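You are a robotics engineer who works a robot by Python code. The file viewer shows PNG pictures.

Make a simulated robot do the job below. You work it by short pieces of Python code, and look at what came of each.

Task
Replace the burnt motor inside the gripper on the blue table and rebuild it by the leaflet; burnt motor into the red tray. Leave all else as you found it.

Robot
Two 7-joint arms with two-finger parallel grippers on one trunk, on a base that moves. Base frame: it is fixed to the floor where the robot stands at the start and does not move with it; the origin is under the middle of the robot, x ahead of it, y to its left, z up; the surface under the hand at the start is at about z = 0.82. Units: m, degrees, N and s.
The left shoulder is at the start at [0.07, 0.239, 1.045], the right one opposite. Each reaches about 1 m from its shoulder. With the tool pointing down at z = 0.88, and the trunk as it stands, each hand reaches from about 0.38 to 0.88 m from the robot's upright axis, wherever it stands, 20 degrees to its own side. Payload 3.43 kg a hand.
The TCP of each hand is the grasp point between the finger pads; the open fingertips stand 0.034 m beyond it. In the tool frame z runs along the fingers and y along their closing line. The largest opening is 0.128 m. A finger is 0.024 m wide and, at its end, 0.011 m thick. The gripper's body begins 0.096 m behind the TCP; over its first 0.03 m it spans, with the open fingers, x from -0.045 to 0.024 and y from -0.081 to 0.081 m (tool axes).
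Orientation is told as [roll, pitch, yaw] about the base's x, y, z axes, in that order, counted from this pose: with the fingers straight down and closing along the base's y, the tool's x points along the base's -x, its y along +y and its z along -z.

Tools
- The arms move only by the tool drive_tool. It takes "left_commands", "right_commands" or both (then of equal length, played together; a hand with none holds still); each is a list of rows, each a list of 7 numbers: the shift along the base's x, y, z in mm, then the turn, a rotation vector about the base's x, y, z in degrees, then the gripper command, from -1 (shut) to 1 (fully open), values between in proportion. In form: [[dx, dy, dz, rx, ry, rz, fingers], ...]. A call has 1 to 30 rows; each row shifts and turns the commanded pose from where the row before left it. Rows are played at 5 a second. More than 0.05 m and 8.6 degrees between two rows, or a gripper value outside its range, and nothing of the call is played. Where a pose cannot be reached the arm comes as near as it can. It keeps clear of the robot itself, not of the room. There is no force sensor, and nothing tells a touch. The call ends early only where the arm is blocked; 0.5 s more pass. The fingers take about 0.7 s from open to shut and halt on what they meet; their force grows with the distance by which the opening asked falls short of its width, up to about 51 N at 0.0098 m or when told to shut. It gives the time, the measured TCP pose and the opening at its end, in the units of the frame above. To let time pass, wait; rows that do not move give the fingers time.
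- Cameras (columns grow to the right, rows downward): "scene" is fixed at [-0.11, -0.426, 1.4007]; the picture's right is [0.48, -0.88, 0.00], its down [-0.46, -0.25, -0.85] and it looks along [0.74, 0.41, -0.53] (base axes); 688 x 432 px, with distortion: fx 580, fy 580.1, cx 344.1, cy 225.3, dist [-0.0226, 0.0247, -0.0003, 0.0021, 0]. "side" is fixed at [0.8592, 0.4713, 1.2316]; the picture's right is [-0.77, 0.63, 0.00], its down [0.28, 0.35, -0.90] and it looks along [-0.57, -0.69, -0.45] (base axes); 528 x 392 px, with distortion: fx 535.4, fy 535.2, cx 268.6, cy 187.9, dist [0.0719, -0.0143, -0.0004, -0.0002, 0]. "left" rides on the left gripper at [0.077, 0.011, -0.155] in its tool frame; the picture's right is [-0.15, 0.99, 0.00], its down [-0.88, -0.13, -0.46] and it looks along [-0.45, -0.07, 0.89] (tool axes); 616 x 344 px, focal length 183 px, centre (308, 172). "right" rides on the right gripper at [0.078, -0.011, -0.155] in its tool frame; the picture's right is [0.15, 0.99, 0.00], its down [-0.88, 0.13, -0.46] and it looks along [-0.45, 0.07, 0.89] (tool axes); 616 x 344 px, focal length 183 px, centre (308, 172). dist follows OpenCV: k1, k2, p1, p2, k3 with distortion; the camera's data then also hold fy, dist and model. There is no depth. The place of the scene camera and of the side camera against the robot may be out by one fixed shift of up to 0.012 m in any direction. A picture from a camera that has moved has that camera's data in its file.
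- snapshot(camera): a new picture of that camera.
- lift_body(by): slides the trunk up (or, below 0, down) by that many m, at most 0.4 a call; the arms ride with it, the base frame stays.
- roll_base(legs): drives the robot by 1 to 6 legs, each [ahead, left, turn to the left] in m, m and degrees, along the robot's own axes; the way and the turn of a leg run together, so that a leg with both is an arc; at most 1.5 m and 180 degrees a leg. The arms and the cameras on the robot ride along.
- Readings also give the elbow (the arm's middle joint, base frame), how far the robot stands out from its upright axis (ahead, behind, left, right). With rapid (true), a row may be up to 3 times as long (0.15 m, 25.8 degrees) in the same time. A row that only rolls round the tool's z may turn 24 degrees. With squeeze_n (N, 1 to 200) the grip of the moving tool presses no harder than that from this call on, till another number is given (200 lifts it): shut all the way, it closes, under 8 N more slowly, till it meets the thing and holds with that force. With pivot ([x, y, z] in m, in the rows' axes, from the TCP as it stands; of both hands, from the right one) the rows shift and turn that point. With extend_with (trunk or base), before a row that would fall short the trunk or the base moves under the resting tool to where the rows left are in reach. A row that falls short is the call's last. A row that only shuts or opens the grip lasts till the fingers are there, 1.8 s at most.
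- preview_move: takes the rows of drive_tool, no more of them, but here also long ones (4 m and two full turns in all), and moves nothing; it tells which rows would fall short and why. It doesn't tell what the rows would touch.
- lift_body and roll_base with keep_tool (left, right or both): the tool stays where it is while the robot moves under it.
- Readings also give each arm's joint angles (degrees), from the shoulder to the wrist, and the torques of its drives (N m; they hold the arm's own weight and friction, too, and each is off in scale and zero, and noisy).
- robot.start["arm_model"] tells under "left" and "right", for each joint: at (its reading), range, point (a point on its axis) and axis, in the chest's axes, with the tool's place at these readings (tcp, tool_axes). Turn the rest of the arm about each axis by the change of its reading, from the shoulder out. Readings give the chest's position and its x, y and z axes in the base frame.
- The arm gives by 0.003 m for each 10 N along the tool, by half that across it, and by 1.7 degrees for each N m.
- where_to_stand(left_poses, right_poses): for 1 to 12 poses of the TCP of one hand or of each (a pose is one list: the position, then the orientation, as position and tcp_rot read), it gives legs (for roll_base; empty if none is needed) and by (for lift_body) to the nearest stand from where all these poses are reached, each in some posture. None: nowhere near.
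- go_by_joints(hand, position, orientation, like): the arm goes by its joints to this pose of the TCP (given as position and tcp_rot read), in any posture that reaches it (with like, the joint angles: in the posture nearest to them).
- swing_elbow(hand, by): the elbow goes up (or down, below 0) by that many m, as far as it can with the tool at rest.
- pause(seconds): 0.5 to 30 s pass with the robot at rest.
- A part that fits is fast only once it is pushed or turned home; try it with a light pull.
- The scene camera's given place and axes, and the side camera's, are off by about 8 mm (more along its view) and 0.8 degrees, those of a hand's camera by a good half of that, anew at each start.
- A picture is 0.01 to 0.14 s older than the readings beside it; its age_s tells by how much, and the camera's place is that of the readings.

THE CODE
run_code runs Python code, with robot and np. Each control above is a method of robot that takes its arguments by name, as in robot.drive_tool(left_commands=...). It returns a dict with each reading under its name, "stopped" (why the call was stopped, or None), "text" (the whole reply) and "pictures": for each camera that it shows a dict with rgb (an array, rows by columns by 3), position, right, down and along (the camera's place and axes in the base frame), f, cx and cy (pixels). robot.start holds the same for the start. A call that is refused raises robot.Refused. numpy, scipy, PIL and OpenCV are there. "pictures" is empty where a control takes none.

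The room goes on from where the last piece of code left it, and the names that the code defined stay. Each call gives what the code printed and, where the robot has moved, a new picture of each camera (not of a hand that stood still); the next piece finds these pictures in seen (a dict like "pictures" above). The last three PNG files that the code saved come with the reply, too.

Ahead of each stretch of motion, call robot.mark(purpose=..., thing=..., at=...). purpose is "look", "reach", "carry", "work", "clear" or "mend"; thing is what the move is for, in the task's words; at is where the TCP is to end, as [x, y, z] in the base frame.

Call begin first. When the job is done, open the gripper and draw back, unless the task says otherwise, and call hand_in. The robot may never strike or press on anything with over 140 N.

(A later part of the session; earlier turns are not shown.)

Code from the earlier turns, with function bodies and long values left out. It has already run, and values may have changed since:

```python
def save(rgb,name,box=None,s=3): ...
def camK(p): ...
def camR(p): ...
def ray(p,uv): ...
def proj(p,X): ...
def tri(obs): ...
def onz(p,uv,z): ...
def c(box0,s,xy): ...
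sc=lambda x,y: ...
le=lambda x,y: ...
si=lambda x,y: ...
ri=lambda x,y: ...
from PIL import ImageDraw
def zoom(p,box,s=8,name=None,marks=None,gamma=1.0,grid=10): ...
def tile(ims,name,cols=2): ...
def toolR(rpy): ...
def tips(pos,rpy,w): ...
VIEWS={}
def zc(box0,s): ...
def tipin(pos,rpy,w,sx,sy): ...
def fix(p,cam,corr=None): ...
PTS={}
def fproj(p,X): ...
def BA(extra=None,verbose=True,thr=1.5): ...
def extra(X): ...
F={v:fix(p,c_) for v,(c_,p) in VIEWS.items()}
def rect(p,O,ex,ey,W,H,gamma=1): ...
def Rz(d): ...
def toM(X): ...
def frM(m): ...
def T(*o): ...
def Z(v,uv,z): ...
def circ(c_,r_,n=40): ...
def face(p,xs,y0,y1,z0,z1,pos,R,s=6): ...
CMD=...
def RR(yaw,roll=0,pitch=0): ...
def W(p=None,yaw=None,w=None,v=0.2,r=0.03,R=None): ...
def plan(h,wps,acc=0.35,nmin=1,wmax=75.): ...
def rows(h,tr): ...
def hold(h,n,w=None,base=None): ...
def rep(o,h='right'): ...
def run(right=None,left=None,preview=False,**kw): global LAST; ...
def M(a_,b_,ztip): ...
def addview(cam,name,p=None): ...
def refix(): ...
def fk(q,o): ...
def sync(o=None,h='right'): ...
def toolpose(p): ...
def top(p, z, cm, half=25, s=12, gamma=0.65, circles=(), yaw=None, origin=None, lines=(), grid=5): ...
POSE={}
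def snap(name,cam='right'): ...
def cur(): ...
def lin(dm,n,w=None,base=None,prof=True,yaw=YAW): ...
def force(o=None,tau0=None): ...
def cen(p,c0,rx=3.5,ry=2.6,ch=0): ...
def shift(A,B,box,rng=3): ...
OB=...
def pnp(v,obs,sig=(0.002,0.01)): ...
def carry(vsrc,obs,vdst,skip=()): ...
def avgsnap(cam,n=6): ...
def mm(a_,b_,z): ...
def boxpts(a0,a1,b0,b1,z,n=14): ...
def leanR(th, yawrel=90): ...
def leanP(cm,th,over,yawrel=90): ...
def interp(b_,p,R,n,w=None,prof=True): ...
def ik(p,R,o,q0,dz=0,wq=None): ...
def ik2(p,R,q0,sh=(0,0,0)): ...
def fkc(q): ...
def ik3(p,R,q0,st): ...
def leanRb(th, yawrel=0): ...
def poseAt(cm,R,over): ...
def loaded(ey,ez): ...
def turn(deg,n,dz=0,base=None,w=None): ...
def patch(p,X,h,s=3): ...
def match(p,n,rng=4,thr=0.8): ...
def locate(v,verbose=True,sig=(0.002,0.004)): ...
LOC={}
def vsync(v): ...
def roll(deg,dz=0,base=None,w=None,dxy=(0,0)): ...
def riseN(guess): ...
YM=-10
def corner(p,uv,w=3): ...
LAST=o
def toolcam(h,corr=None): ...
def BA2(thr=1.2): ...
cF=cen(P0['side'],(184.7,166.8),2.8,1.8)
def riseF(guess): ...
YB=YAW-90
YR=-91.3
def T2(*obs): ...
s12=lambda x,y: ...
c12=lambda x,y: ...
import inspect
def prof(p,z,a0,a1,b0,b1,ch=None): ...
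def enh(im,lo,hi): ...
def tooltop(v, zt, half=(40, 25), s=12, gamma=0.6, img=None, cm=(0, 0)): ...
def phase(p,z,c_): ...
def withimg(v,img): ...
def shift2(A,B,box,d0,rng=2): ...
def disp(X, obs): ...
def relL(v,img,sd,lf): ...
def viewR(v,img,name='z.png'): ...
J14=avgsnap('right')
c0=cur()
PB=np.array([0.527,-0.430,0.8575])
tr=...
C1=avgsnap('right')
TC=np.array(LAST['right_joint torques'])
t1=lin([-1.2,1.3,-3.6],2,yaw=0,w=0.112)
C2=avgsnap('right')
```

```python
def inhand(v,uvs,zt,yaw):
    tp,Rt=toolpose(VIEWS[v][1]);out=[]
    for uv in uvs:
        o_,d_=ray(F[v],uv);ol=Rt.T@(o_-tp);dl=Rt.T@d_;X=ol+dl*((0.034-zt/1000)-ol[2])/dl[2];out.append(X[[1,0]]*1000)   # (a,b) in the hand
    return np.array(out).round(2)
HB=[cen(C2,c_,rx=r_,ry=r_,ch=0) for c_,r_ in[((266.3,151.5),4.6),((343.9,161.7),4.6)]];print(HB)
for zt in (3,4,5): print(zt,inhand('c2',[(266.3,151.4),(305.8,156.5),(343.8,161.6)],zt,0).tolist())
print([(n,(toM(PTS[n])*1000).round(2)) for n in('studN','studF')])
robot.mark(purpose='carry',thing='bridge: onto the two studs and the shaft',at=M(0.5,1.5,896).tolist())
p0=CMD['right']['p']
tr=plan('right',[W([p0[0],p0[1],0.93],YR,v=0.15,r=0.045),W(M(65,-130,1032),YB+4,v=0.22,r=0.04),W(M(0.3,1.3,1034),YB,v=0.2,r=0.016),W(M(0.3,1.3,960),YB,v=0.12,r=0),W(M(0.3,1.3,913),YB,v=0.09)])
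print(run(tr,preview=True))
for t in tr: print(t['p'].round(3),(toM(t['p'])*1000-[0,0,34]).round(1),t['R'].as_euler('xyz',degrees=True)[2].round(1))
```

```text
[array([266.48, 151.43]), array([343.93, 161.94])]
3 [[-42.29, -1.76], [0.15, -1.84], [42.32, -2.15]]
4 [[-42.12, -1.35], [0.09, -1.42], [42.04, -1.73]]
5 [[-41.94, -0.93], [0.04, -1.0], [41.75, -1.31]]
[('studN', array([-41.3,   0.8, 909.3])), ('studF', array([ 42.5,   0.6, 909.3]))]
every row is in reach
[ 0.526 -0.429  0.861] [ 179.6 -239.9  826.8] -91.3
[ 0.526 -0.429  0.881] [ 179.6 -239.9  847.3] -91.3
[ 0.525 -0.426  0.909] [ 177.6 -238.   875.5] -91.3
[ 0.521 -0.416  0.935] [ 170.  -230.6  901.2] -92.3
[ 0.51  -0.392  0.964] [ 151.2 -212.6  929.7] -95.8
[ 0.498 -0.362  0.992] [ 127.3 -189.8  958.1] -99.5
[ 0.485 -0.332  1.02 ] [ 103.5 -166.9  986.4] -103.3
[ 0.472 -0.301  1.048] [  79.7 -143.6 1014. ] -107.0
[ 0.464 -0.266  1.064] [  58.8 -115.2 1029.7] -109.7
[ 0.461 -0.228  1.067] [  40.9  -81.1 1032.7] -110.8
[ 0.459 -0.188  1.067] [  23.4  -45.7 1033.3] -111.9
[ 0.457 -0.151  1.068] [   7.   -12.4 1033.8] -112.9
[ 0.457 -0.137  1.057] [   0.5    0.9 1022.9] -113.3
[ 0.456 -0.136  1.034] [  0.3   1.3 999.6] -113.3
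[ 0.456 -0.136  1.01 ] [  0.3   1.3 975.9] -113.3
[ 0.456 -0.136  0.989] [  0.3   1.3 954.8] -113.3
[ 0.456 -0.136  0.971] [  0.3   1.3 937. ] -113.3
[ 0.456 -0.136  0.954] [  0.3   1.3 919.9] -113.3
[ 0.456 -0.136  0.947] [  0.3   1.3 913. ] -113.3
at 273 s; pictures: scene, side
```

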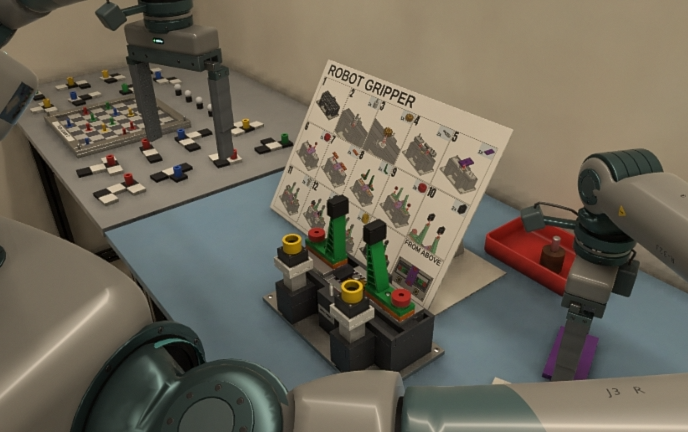

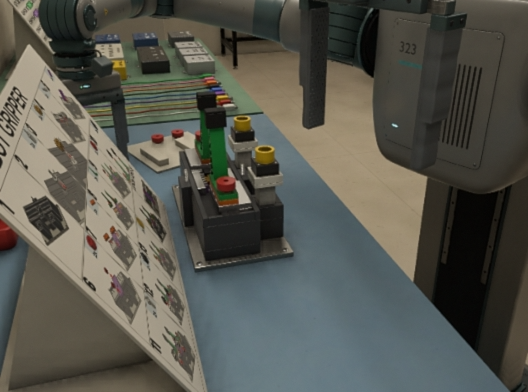

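```python
YC=-113.25
tr=plan('right',[W([p0[0],p0[1],0.93],YR,v=0.15,r=0.045),W(M(65,-130,1034),YB+4,v=0.22,r=0.04),W(M(8,-15,1038),YC,v=0.2,r=0.0),W(M(0.4,1.6,1038),YC,v=0.09,r=0.014),W(M(0.4,1.6,1005),YC,v=0.08,r=0),W(M(0.4,1.6,913),YC,v=0.11)])
for t in tr: print((toM(t['p'])*1000-[0,0,34]).round(1),end=' ')
o=run(tr);p=snap('c3');r=locate('c3');print(list(OB['c3']));TC3=np.array(LAST['right_joint torques'])
C3=avgsnap('right');SDC3=avgsnap('side');LC3=avgsnap('left');SCC3=avgsnap('scene')
print('in hand',shift(C2,C3,(253,120,285,135)),shift(C2,C3,(253,160,285,178)))
zoom(C3,(240,115,370,195),10,'z.png',gamma=0.6,marks=[fproj(LOC['c3'][0],PTS[n][None])[0] for n in('studN','studF')])
tile([zoom(SDC3,(165,135,265,205),9,gamma=0.55),zoom(LC3,(115,105,215,175),9,gamma=0.55)],'t.png',2)
```

```text
[ 179.6 -239.9  826.4] [ 179.6 -239.9  846. ] [ 177.9 -238.3  873.6] [ 171.1 -231.7  898.8] [ 154.1 -215.4  926.7] [ 131.  -193.2  954.6] [ 107.8 -171.   982.5] [  84.6 -148.8 1010.3] [  63.3 -122.3 1029.5] [  45.4  -90.5 1035.4] [  28.3  -55.9 1036.6] [  13.9  -26.9 1037.6] [   5.2   -8.8 1038. ] [   0.6    1.2 1032.4] [   0.4    1.6 1017.3] [   0.4    1.6 1001.6] [  0.4   1.6 980.7] [  0.4   1.6 959.5] [  0.4   1.6 938.2] [  0.4   1.6 919.5] [  0.4   1.6 913. ] t=278.8 stop=None pos=[ 0.4572 -0.1342  0.9461] M=[  0.2   3.4 946.1] err=[ 0.5  1.8 -0.9] rot=[0.2, 0.1, -113.1] w=0.1036
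   q=[121.8, 35.5, -104.8, 124.7, -66.5, 79.7, 16.9] tau=[22.65, -2.22, 8.9, -4.01, 0.02, 0.03, -0.27]
c3 tips [  0.6   2.7 913.2] rpy [   0.19    0.09 -113.13] rms 0.24 8 | minus cmd [0.2 1.1 0.2]
['yelL', 'cR3', 'cR4', 'cL4', 'cL2', 'scNL', 'plNL', 'cL3']
in hand [ 3.04 -0.11] [ -0.86 -12.38]
at 279 s; pictures: scene, right, side, z.png, t.png
```

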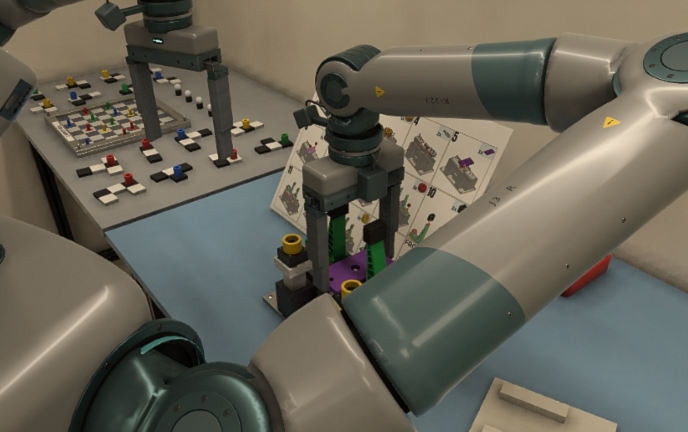

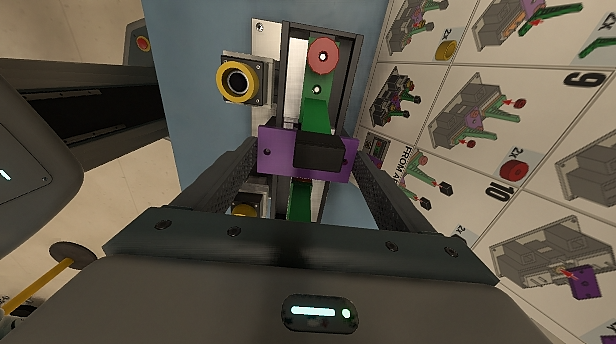

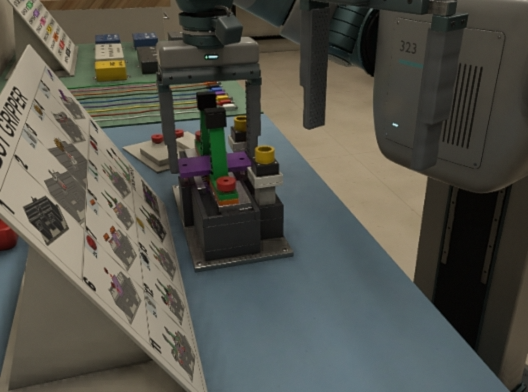

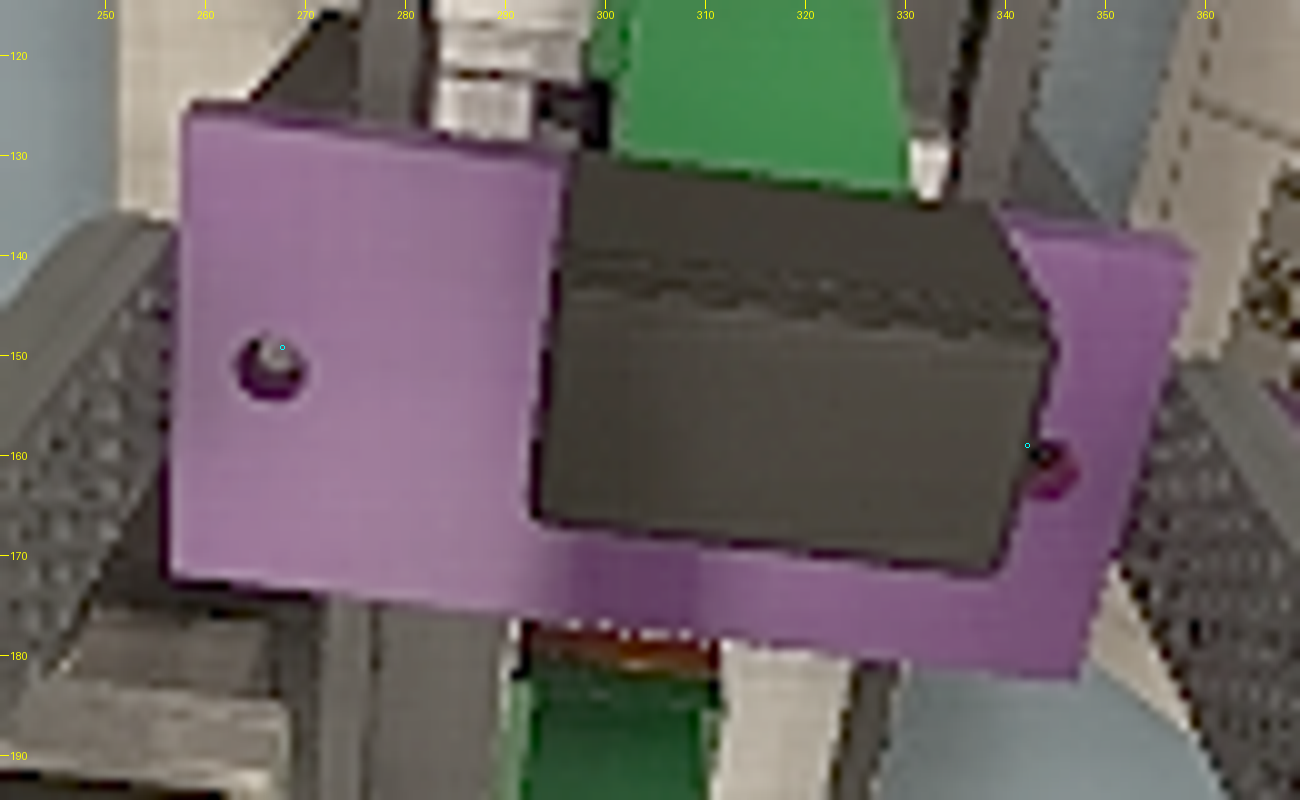

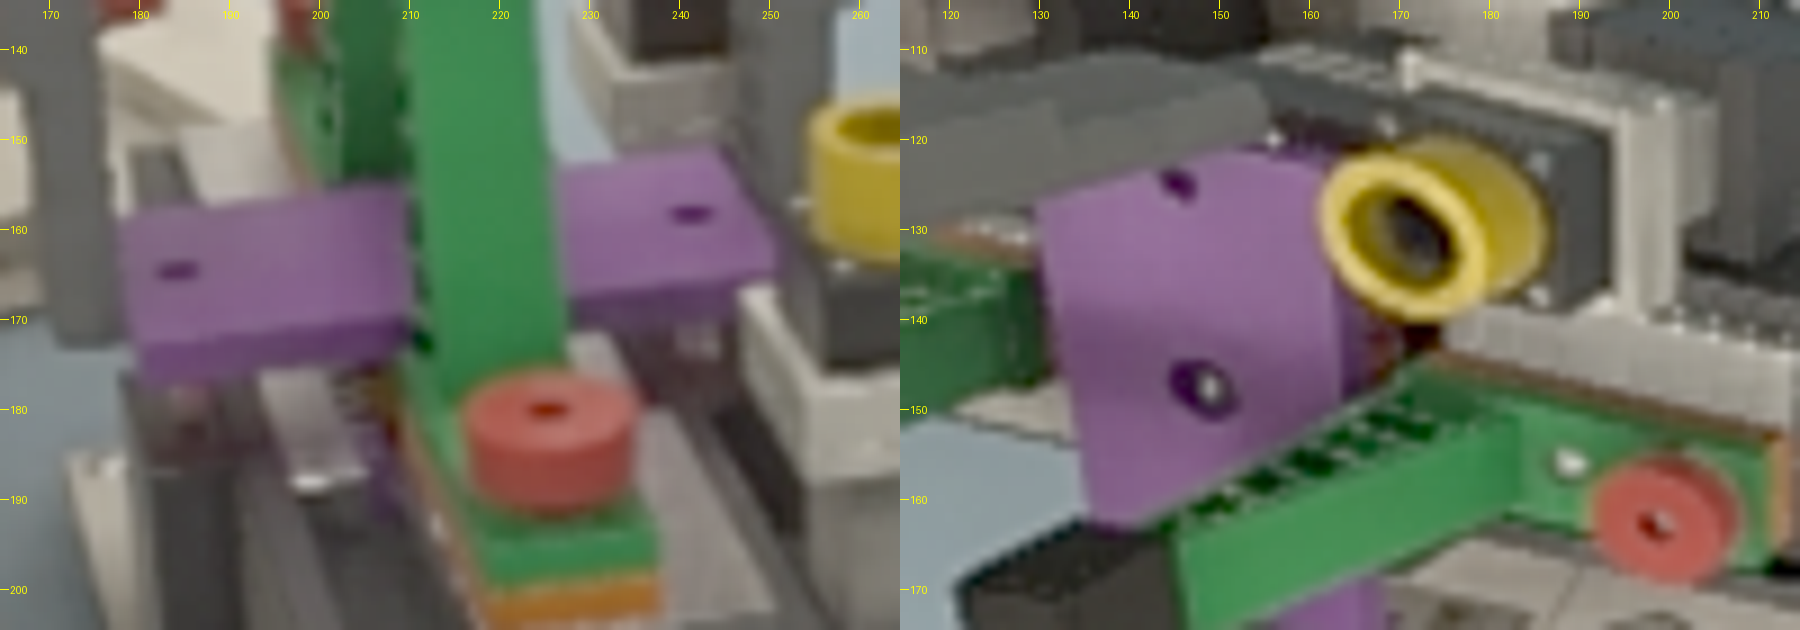

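```python
t1=lin([0,-0.7,-0.5],1);t1+=lin([0,0,-5],2,base=t1[-1])
o=run(t1);p=snap('c4');r=locate('c4');print(force(tau0=TC3))
C4=avgsnap('right');SDC4=avgsnap('side')
tile([zoom(C4,(245,120,365,190),8,gamma=0.6,marks=[fproj(LOC['c4'][0],PTS[n][None])[0] for n in('studN','studF')]),zoom(SDC4,(165,135,265,205),8,gamma=0.55)],'z.png',2)
```

```text
t=279.8 stop=None pos=[ 0.4575 -0.1363  0.9432] M=[  1.3   1.6 943.2] err=[1.1 0.3 1.7] rot=[0.2, 0.1, -113.1] w=0.1036
   q=[121.6, 35.6, -104.9, 125.0, -66.9, 79.5, 17.0] tau=[22.66, -1.96, 8.71, -3.36, -0.09, -0.12, -0.19]
c4 tips [  0.8   1.4 910.1] rpy [   0.2     0.11 -113.04] rms 0.3 9 | minus cmd [0.4 0.5 2.6]
[ 0.1  0.5 -0.7]
at 280 s; pictures: scene, right, side, z.png
```

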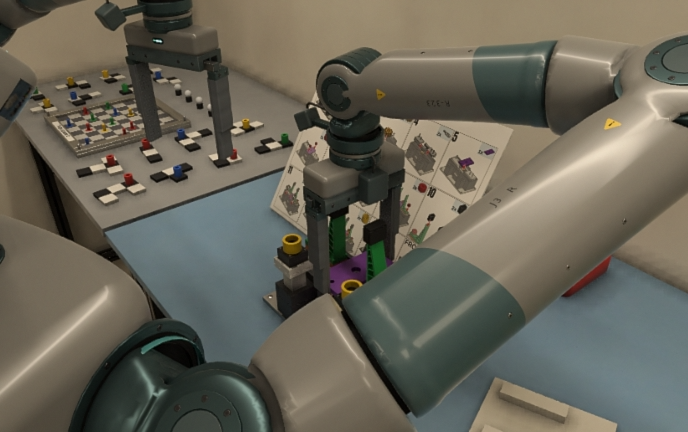

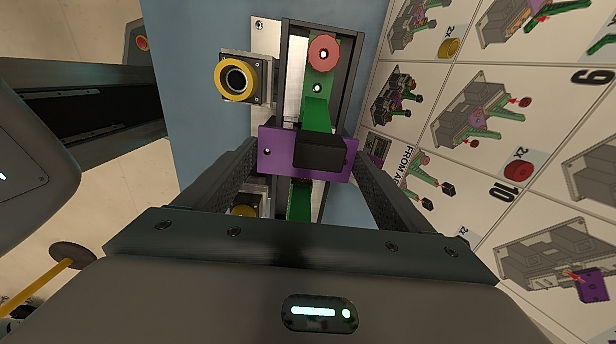

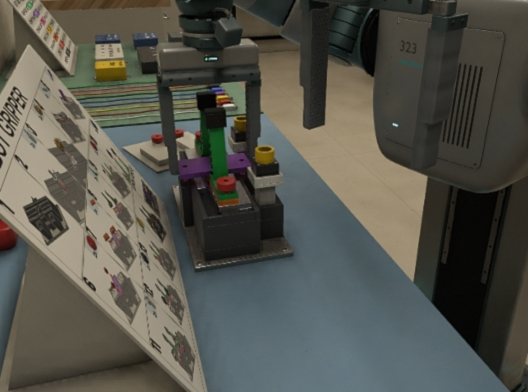

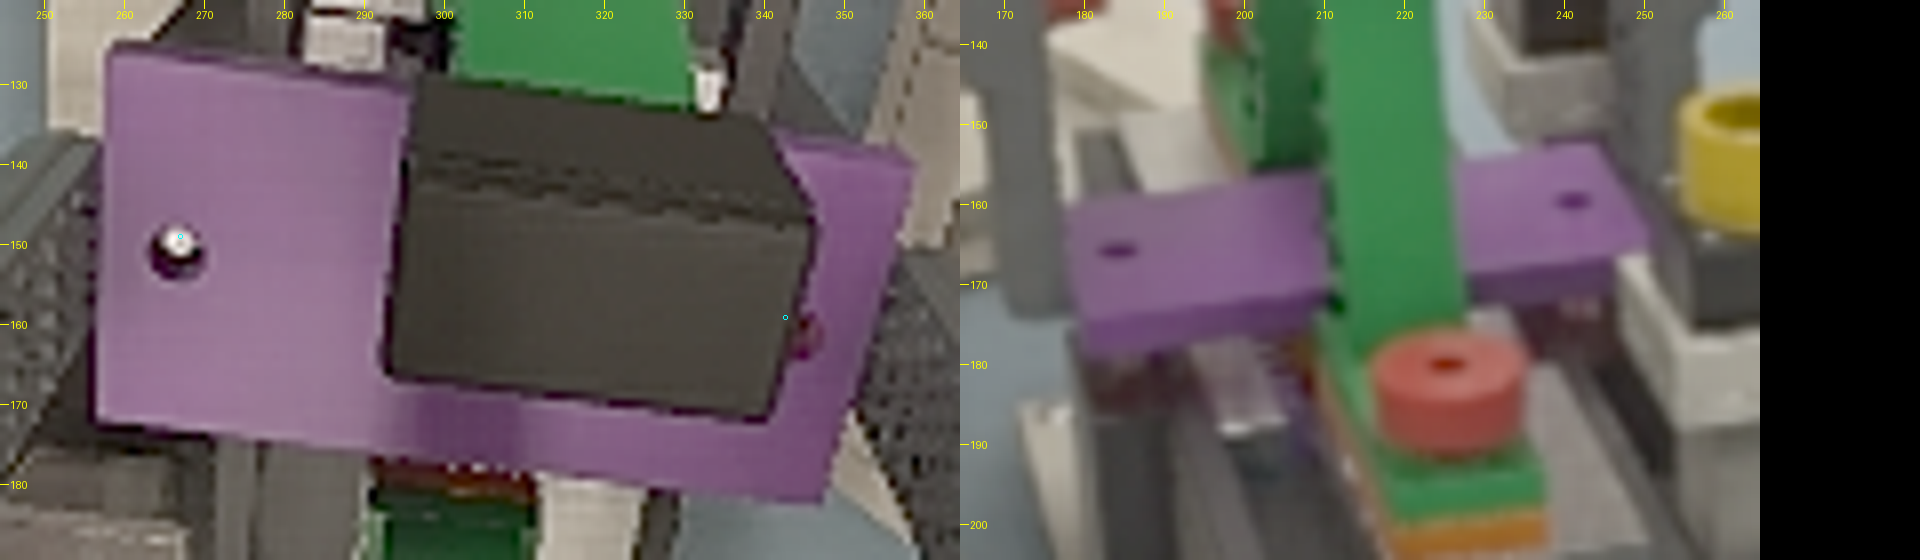

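```python
robot.mark(purpose='work',thing='bridge: seat it on the studs',at=M(0.6,1.8,896).tolist())
o=run(lin([-0.1,0.3,-8],3));f=force(tau0=TC3);print(f);p=snap('c5');r=locate('c5')
if f[2]>-4:
    o=run(lin([0,0,-10],3));print(force(tau0=TC3))
p=snap('c6');r=locate('c6')
C6=avgsnap('right');SDC6=avgsnap('side');LC6=avgsnap('left')
tile([zoom(C6,(245,120,365,190),7,gamma=0.6),zoom(F['b2'],(245,120,365,190),7,gamma=0.6),zoom(SDC6,(165,135,265,205),8,gamma=0.55),zoom(F['side0'],(165,135,265,205),8,gamma=0.55)],'z.png',2)
```

```text
t=281.1 stop=None pos=[ 0.4573 -0.1365  0.9342] M=[  1.2   1.4 934.2] err=[ 0.8 -0.2  0.7] rot=[0.2, 0.1, -113.1] w=0.1036
   q=[120.7, 35.6, -105.3, 125.5, -68.0, 78.9, 17.6] tau=[23.57, -2.81, 9.19, -3.74, 0.09, 0.03, -0.18]
[-0.5 -0.1  1.6]
c5 tips [  0.4   1.2 900.5] rpy [   0.14    0.01 -113.06] rms 0.3 8 | minus cmd [0.1 0.  1. ]
t=281.9 stop=None pos=[ 0.4563 -0.1363  0.9287] M=[  0.2   1.2 928.7] err=[-0.2  0.   5.2] rot=[0.1, 0.2, -113.3] w=0.1036
   q=[120.0, 35.8, -105.5, 125.8, -68.9, 78.5, 17.8] tau=[18.83, -3.68, 6.16, -1.87, 0.28, -0.33, -0.27]
[ -1.7   1.1 -10.3]
c6 tips [  0.5   0.8 895.3] rpy [   0.06    0.26 -113.12] rms 0.38 8 | minus cmd [ 0.2 -0.4  5.8]
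at 282 s; pictures: scene, right, side, z.png
```

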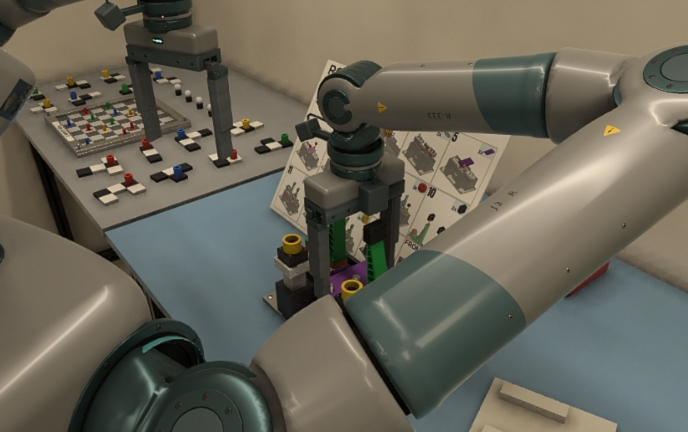

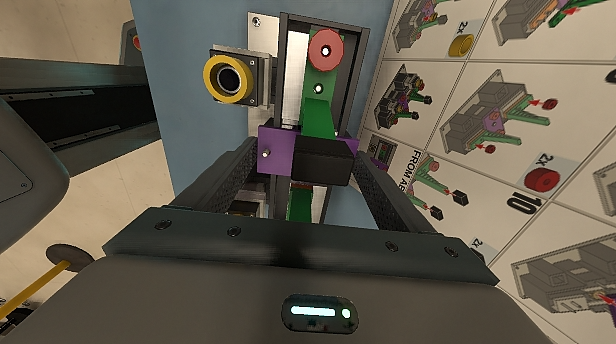

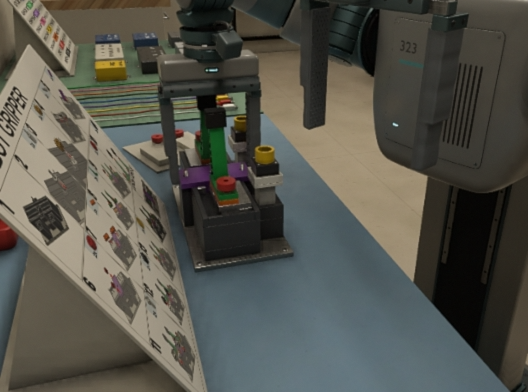

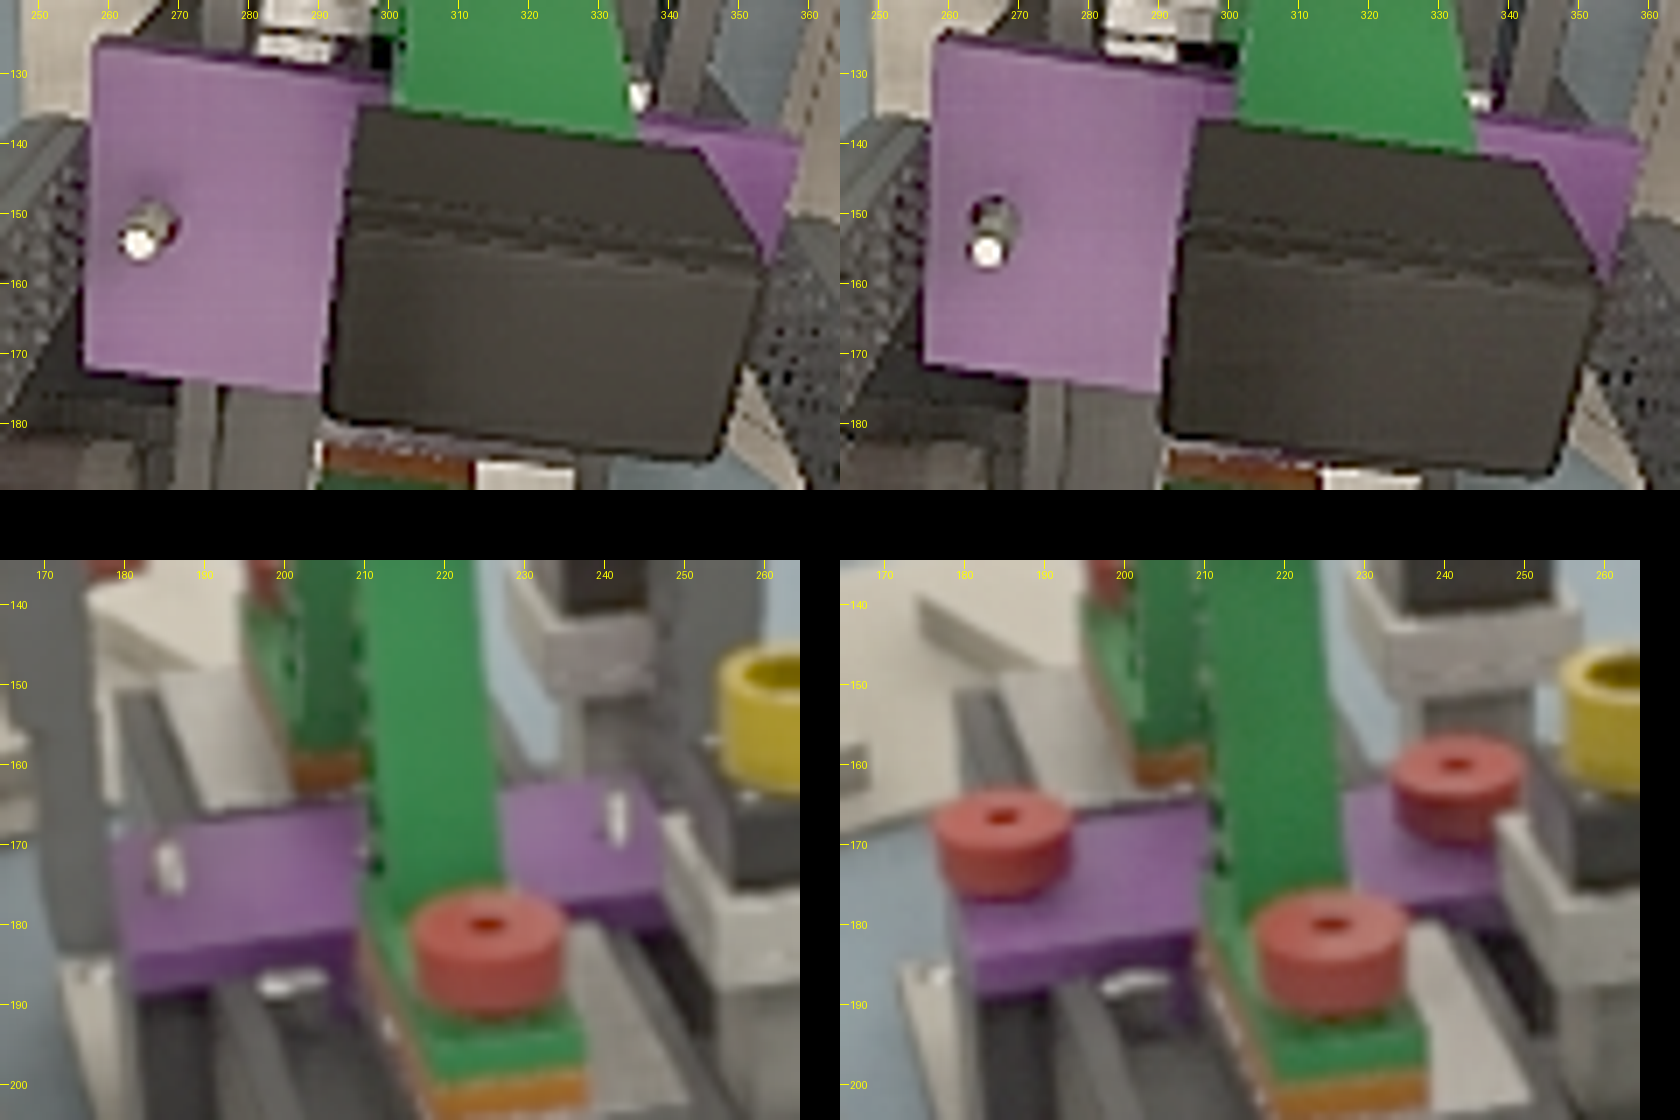

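```python
robot.mark(purpose='clear',thing='bridge on the studs',at=M(0.5,1.8,1035).tolist())
t1=lin([0,0.7,4.5],2);t1+=hold('right',1,0.118,t1[-1])
o=run(t1);p=snap('c7');r=locate('c7');SDC7=avgsnap('side')
print('bridge vs first: front edge',shift(F['side0'],SDC7,(184,178,208,187)),shift(F['side0'],SDC7,(229,174,246,182)))
g={'w1':[(110,82),(141,70)],'w2':[(86,85),(122,73)],'c1':[(118,176),(161,181)],'c2':[(114,180),(159,185)]}
for k in (0,1):
    obs=[(F[v],cen(F[v],g[v][k],rx=5,ry=5,ch=0)) for v in g];print([np.round(u[1],1).tolist() for u in obs])
    print(tri(obs),[onz(p_,u,0.8375).round(4).tolist() for p_,u in obs])
for v in ['m3','m4','m5','m6','m7','m8','f1','f2','f3','n1_free','n1_up','f_s1320','f_s1650']:
    print(v,POSE[v]['p'].round(4),round(POSE[v]['w'],4),POSE[v]['R'].as_euler('xyz',degrees=True).round(1),toolpose(VIEWS[v][1])[0].round(4),(toM(LOC[v][1])*1000-[0,0,34]).round(1) if v in LOC else '')
ims=[]
for v in ['m4','m5','m7','m8','f2','f3','f_s1650','n1_free']:
    im=zoom(F[v],(270,125,345,185),6,gamma=0.7);ImageDraw.Draw(im).text((40,30),v,fill=(255,255,255));ims.append(im)
tile(ims,'t.png',4)
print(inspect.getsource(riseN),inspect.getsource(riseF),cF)
```

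```text
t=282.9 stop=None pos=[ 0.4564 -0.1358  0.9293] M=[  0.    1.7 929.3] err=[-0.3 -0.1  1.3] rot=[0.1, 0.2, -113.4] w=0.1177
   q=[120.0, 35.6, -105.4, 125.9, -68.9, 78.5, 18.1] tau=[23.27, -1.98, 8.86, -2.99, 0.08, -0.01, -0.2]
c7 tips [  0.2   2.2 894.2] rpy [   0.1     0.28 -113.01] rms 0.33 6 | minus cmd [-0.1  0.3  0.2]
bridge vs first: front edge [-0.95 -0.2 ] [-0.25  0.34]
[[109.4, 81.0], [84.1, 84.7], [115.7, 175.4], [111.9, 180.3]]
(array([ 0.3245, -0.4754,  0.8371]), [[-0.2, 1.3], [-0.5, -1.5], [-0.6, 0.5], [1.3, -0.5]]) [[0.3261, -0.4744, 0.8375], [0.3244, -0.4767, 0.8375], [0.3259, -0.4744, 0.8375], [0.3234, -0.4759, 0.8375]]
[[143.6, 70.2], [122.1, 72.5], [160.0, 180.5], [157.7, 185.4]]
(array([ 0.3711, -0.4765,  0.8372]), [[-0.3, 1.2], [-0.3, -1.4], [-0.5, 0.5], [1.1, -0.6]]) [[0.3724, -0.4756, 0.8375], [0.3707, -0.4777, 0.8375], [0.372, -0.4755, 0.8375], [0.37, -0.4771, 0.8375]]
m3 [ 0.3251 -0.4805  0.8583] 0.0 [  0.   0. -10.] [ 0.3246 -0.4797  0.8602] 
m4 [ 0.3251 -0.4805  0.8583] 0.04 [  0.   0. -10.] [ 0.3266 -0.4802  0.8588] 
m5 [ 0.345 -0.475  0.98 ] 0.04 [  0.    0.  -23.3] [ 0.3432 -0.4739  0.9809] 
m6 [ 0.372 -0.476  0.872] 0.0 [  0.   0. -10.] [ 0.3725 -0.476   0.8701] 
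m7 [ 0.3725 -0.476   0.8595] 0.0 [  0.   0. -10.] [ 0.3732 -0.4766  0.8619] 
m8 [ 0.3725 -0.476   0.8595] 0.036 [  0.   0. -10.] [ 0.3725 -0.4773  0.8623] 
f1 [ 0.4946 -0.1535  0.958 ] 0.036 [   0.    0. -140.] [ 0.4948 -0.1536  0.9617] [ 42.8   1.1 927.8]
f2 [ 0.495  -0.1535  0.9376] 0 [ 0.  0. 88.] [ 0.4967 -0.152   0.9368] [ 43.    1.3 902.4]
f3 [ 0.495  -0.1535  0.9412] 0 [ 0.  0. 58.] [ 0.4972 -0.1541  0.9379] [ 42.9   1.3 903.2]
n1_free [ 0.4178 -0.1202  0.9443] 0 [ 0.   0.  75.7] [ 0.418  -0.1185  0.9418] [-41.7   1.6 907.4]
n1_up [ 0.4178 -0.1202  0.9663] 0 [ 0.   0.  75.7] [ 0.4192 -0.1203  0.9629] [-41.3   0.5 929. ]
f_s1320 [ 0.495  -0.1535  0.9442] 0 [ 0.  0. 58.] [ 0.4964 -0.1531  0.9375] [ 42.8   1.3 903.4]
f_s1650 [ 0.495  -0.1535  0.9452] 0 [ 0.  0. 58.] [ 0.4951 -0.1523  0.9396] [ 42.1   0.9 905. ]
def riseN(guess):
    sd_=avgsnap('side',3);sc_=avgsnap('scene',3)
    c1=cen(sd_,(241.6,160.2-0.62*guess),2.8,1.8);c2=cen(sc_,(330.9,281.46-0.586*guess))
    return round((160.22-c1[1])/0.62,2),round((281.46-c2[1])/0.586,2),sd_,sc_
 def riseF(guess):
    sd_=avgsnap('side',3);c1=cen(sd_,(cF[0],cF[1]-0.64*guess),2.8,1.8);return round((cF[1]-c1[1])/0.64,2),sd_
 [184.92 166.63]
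at 283 s; pictures: scene, right, side, t.png
```

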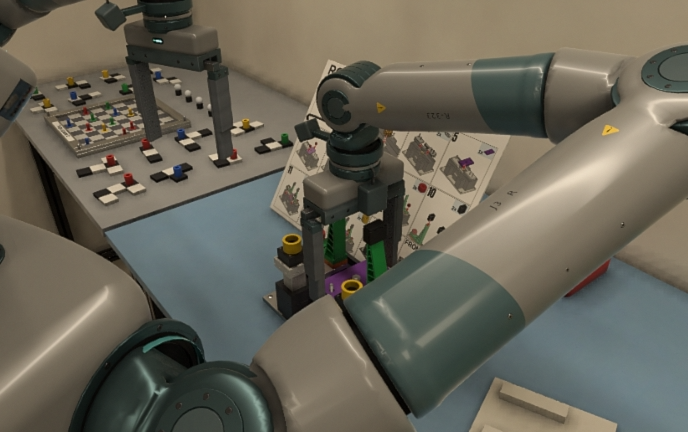

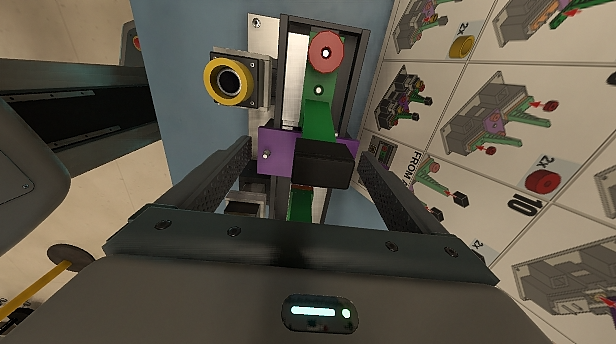

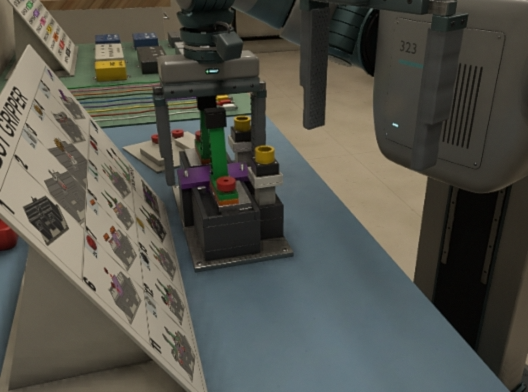

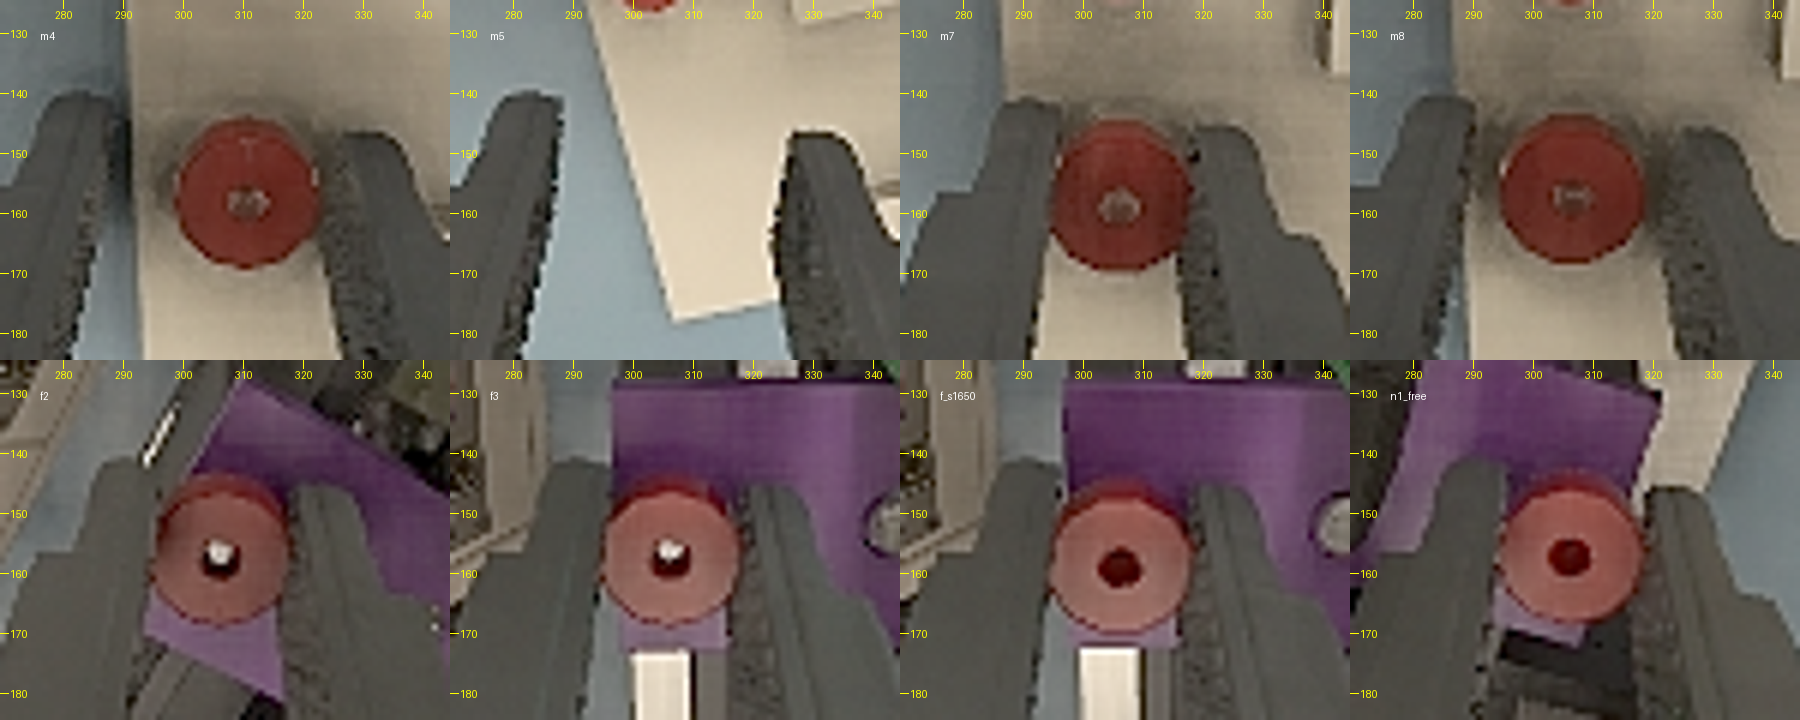

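```python
c0=cur();PN2=np.array([0.3714,-0.4765,0.863])
robot.mark(purpose='reach',thing='thumb nut for the far stud',at=[0.3714,-0.4765,0.861])
tr=plan('right',[W(M(c0[0],c0[1],1030),YB,v=0.18,r=0.015),W(M(8,-80,1036),YB+15,v=0.2,r=0.03),W([PN2[0],PN2[1],0.96],YM,v=0.22,r=0.045),W(PN2,YM,v=0.11)])
for t in tr: t['w']=0.118 if toM(t['p'])[1]>-0.05 else 0.036
for t in tr: print(t['p'].round(3),(toM(t['p'])*1000-[0,0,34]).round(1),t['R'].as_euler('xyz',degrees=True)[2].round(1),t['w'])
print(run(tr,preview=True))
```

```text
[ 0.457 -0.136  0.935] [  0.3   1.9 900.6] -113.3 0.118
[ 0.457 -0.136  0.954] [  0.3   1.9 920.3] -113.3 0.118
[ 0.457 -0.136  0.986] [  0.3   1.9 952.5] -113.3 0.118
[ 0.457 -0.136  1.021] [  0.3   1.9 987.4] -113.3 0.118
[ 0.456 -0.137  1.055] [   0.4    1.  1021.5] -113.3 0.118
[ 0.448 -0.164  1.066] [   3.1  -27.6 1032.2] -107.9 0.118
[ 0.436 -0.199  1.068] [   6.7  -64.7 1034.1] -101.1 0.036
[ 0.429 -0.225  1.064] [  10.3  -91.3 1030.1] -94.4 0.036
[ 0.423 -0.249  1.055] [  14.5 -115.4 1021.3] -86.5 0.036
[ 0.418 -0.273  1.045] [  18.9 -139.3 1011.4] -78.5 0.036
[ 0.413 -0.296  1.035] [  23.3 -163.1 1001.5] -70.6 0.036
[ 0.407 -0.32   1.026] [  27.7 -187.   991.6] -62.6 0.036
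[ 0.402 -0.344  1.016] [  32.1 -210.9  981.7] -54.7 0.036
[ 0.396 -0.367  1.006] [  36.5 -234.7  971.8] -46.7 0.036
[ 0.391 -0.391  0.996] [  40.9 -258.6  961.8] -38.8 0.036
[ 0.386 -0.415  0.986] [  45.3 -282.4  951.9] -30.8 0.036
[ 0.38  -0.438  0.976] [  49.6 -306.3  942. ] -22.9 0.036
[ 0.376 -0.458  0.963] [  53.3 -326.   929.2] -14.9 0.036
[ 0.373 -0.469  0.948] [  55.4 -337.8  913.6] -10.0 0.036
[ 0.372 -0.475  0.93 ] [  56.5 -343.6  896.2] -10.0 0.036
[ 0.371 -0.476  0.91 ] [  56.7 -344.9  875.7] -10.0 0.036
[ 0.371 -0.476  0.888] [  56.7 -344.9  854.4] -10.0 0.036
[ 0.371 -0.476  0.87 ] [  56.7 -344.9  835.6] -10.0 0.036
[ 0.371 -0.476  0.863] [  56.7 -344.9  829. ] -10.0 0.036
every row is in reach
at 283 s; pictures: scene, side
```

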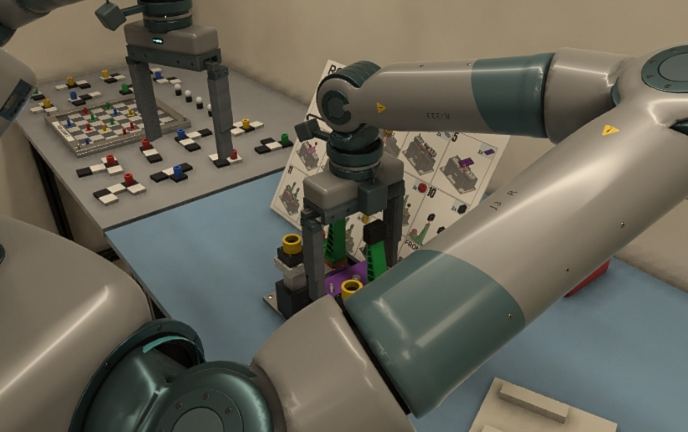

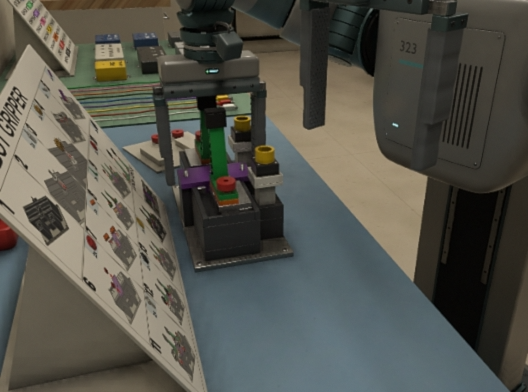

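```python
o=run(tr);p=snap('u1');tp=toolpose(VIEWS['u1'][1])[0];print(tp)
U1=avgsnap('right');SD17=avgsnap('side',10);SC17=avgsnap('scene',10);LP17=avgsnap('left')
print('vs m8',shift(F['m8'],U1,(296,142,318,170),4))
tile([zoom(U1,(270,125,345,185),10,gamma=0.7),zoom(F['m8'],(270,125,345,185),10,gamma=0.7),zoom(SC17,(305,240,405,310),8,gamma=0.6),zoom(F['scene0'],(305,240,405,310),8,gamma=0.6)],'z.png',2)
```

```text
t=288.9 stop=None pos=[ 0.3709 -0.4791  0.8654] M=[  57.3 -347.5  865.4] err=[-0.5 -2.6  2.4] rot=[0.1, 0.0, -10.2] w=0.0359
   q=[102.8, 91.0, -91.9, 131.0, -83.1, 98.1, -129.4] tau=[9.11, -4.75, 8.76, -0.87, 0.01, -0.11, -0.18]
[ 0.3729 -0.479   0.8658]
vs m8 [ 1.81 -1.92]
at 289 s; pictures: scene, right, side, z.png
```

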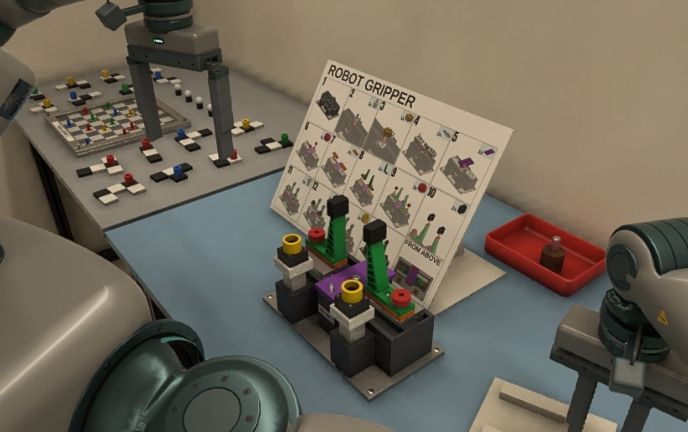

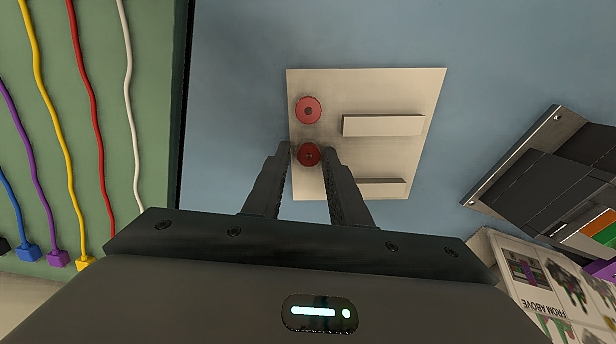

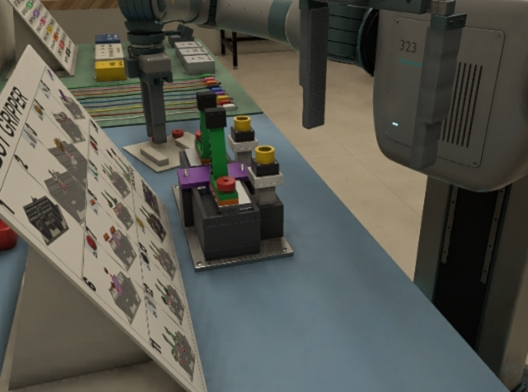

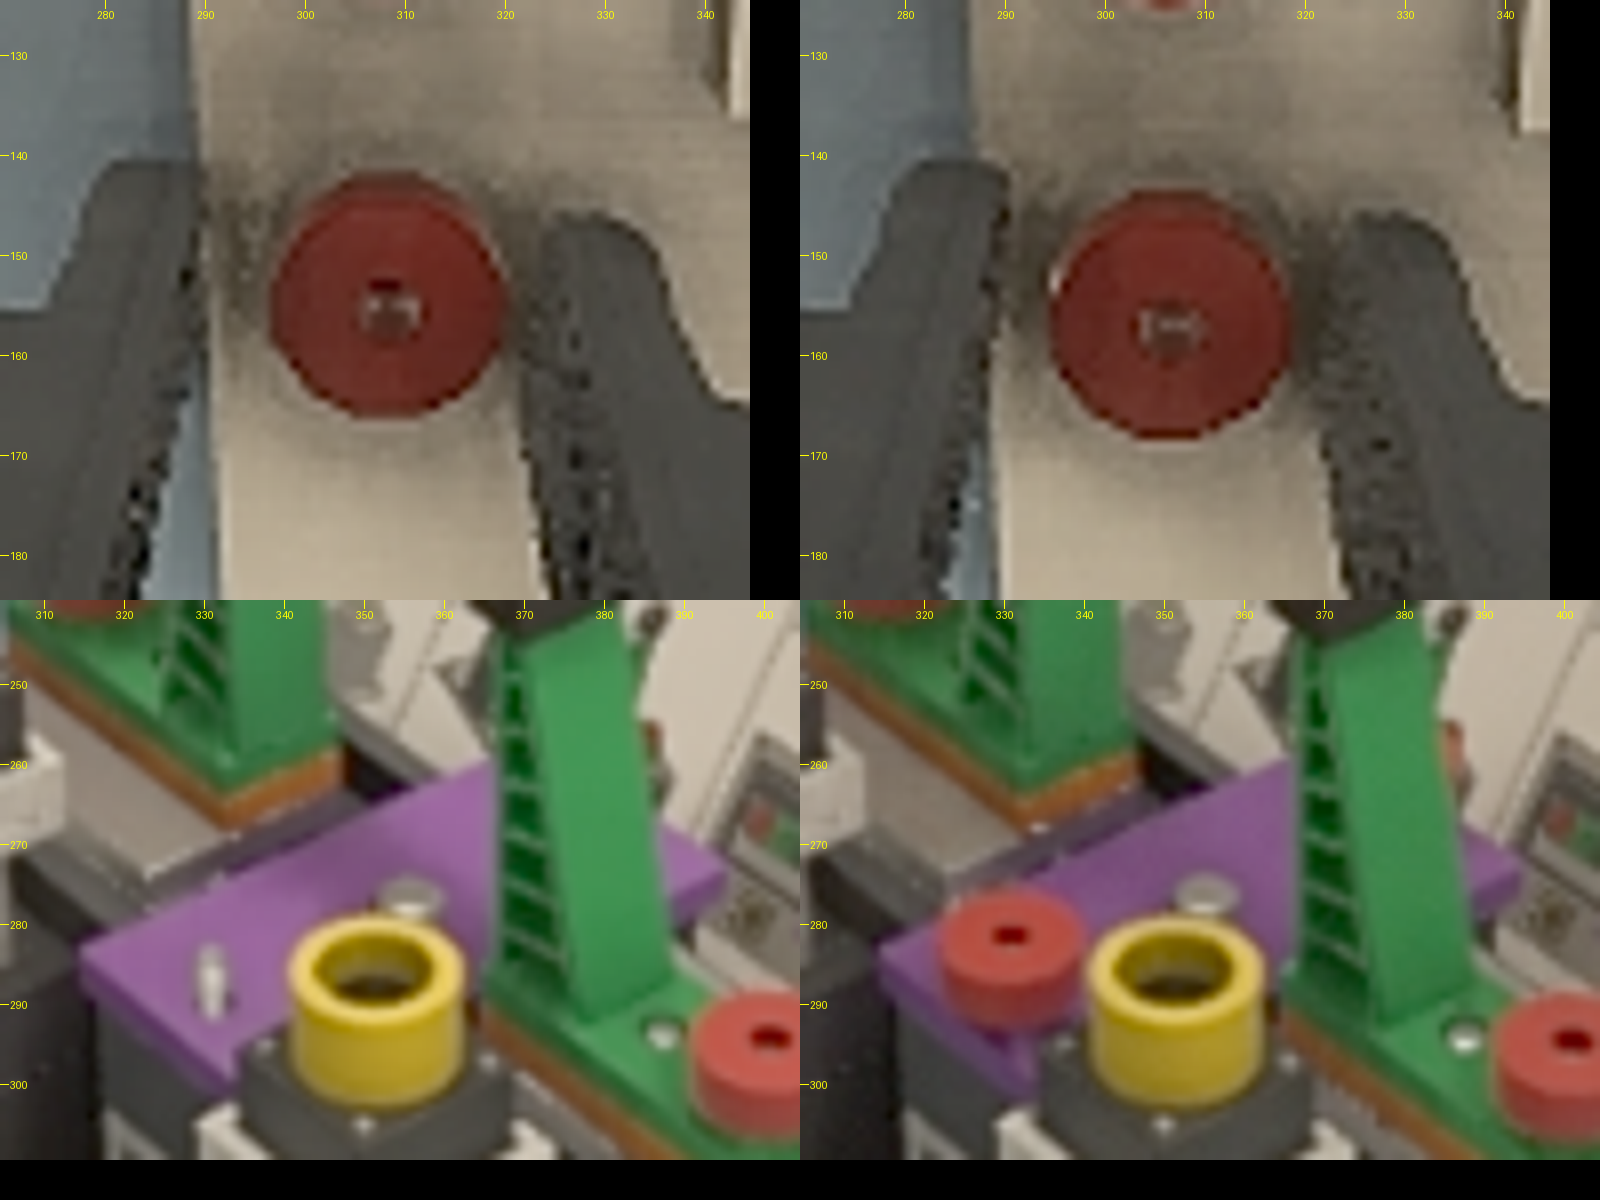

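```python
X=onz(F['u1'],(308.3,155.3),0.8375);d=np.r_[(X-tp)[:2]*0.9,0.8605-tp[2]];print(X,d)
TU=np.array(LAST['right_joint torques'])
t1=lin(d*1000,2,yaw=0,w=0.031)
o=run(t1);p=snap('u2');U2=avgsnap('right');print(toolpose(VIEWS['u2'][1])[0],force(tau0=TU),'vs m8',shift(F['m8'],U2,(297,142,317,170),3))
zoom(U2,(280,132,335,178),14,'z.png',gamma=0.7)
print(inhand('f2',[(306,157.6)],914.5-902.4,0),inhand('f3',[(306,157.8)],914.5-903.2,0))
```

```text
[ 0.3724 -0.4763  0.8375] [-0.0005  0.0024 -0.0053]
t=289.7 stop=None pos=[ 0.372  -0.4753  0.8598] M=[  56.8 -343.5  859.8] err=[ 1.1 -1.2  2.1] rot=[0.1, 0.1, -10.1] w=0.0309
   q=[102.1, 90.7, -92.3, 131.4, -83.6, 97.3, -128.8] tau=[9.04, -4.18, 8.6, -0.85, -0.06, -0.11, -0.18]
[ 0.3731 -0.4747  0.8609] [ 0.2 -0.3 -0.6] vs m8 [-1.24 -0.18]
[[0.02 0.78]] [[0.1  0.22]]
at 290 s; pictures: scene, right, side, z.png
```

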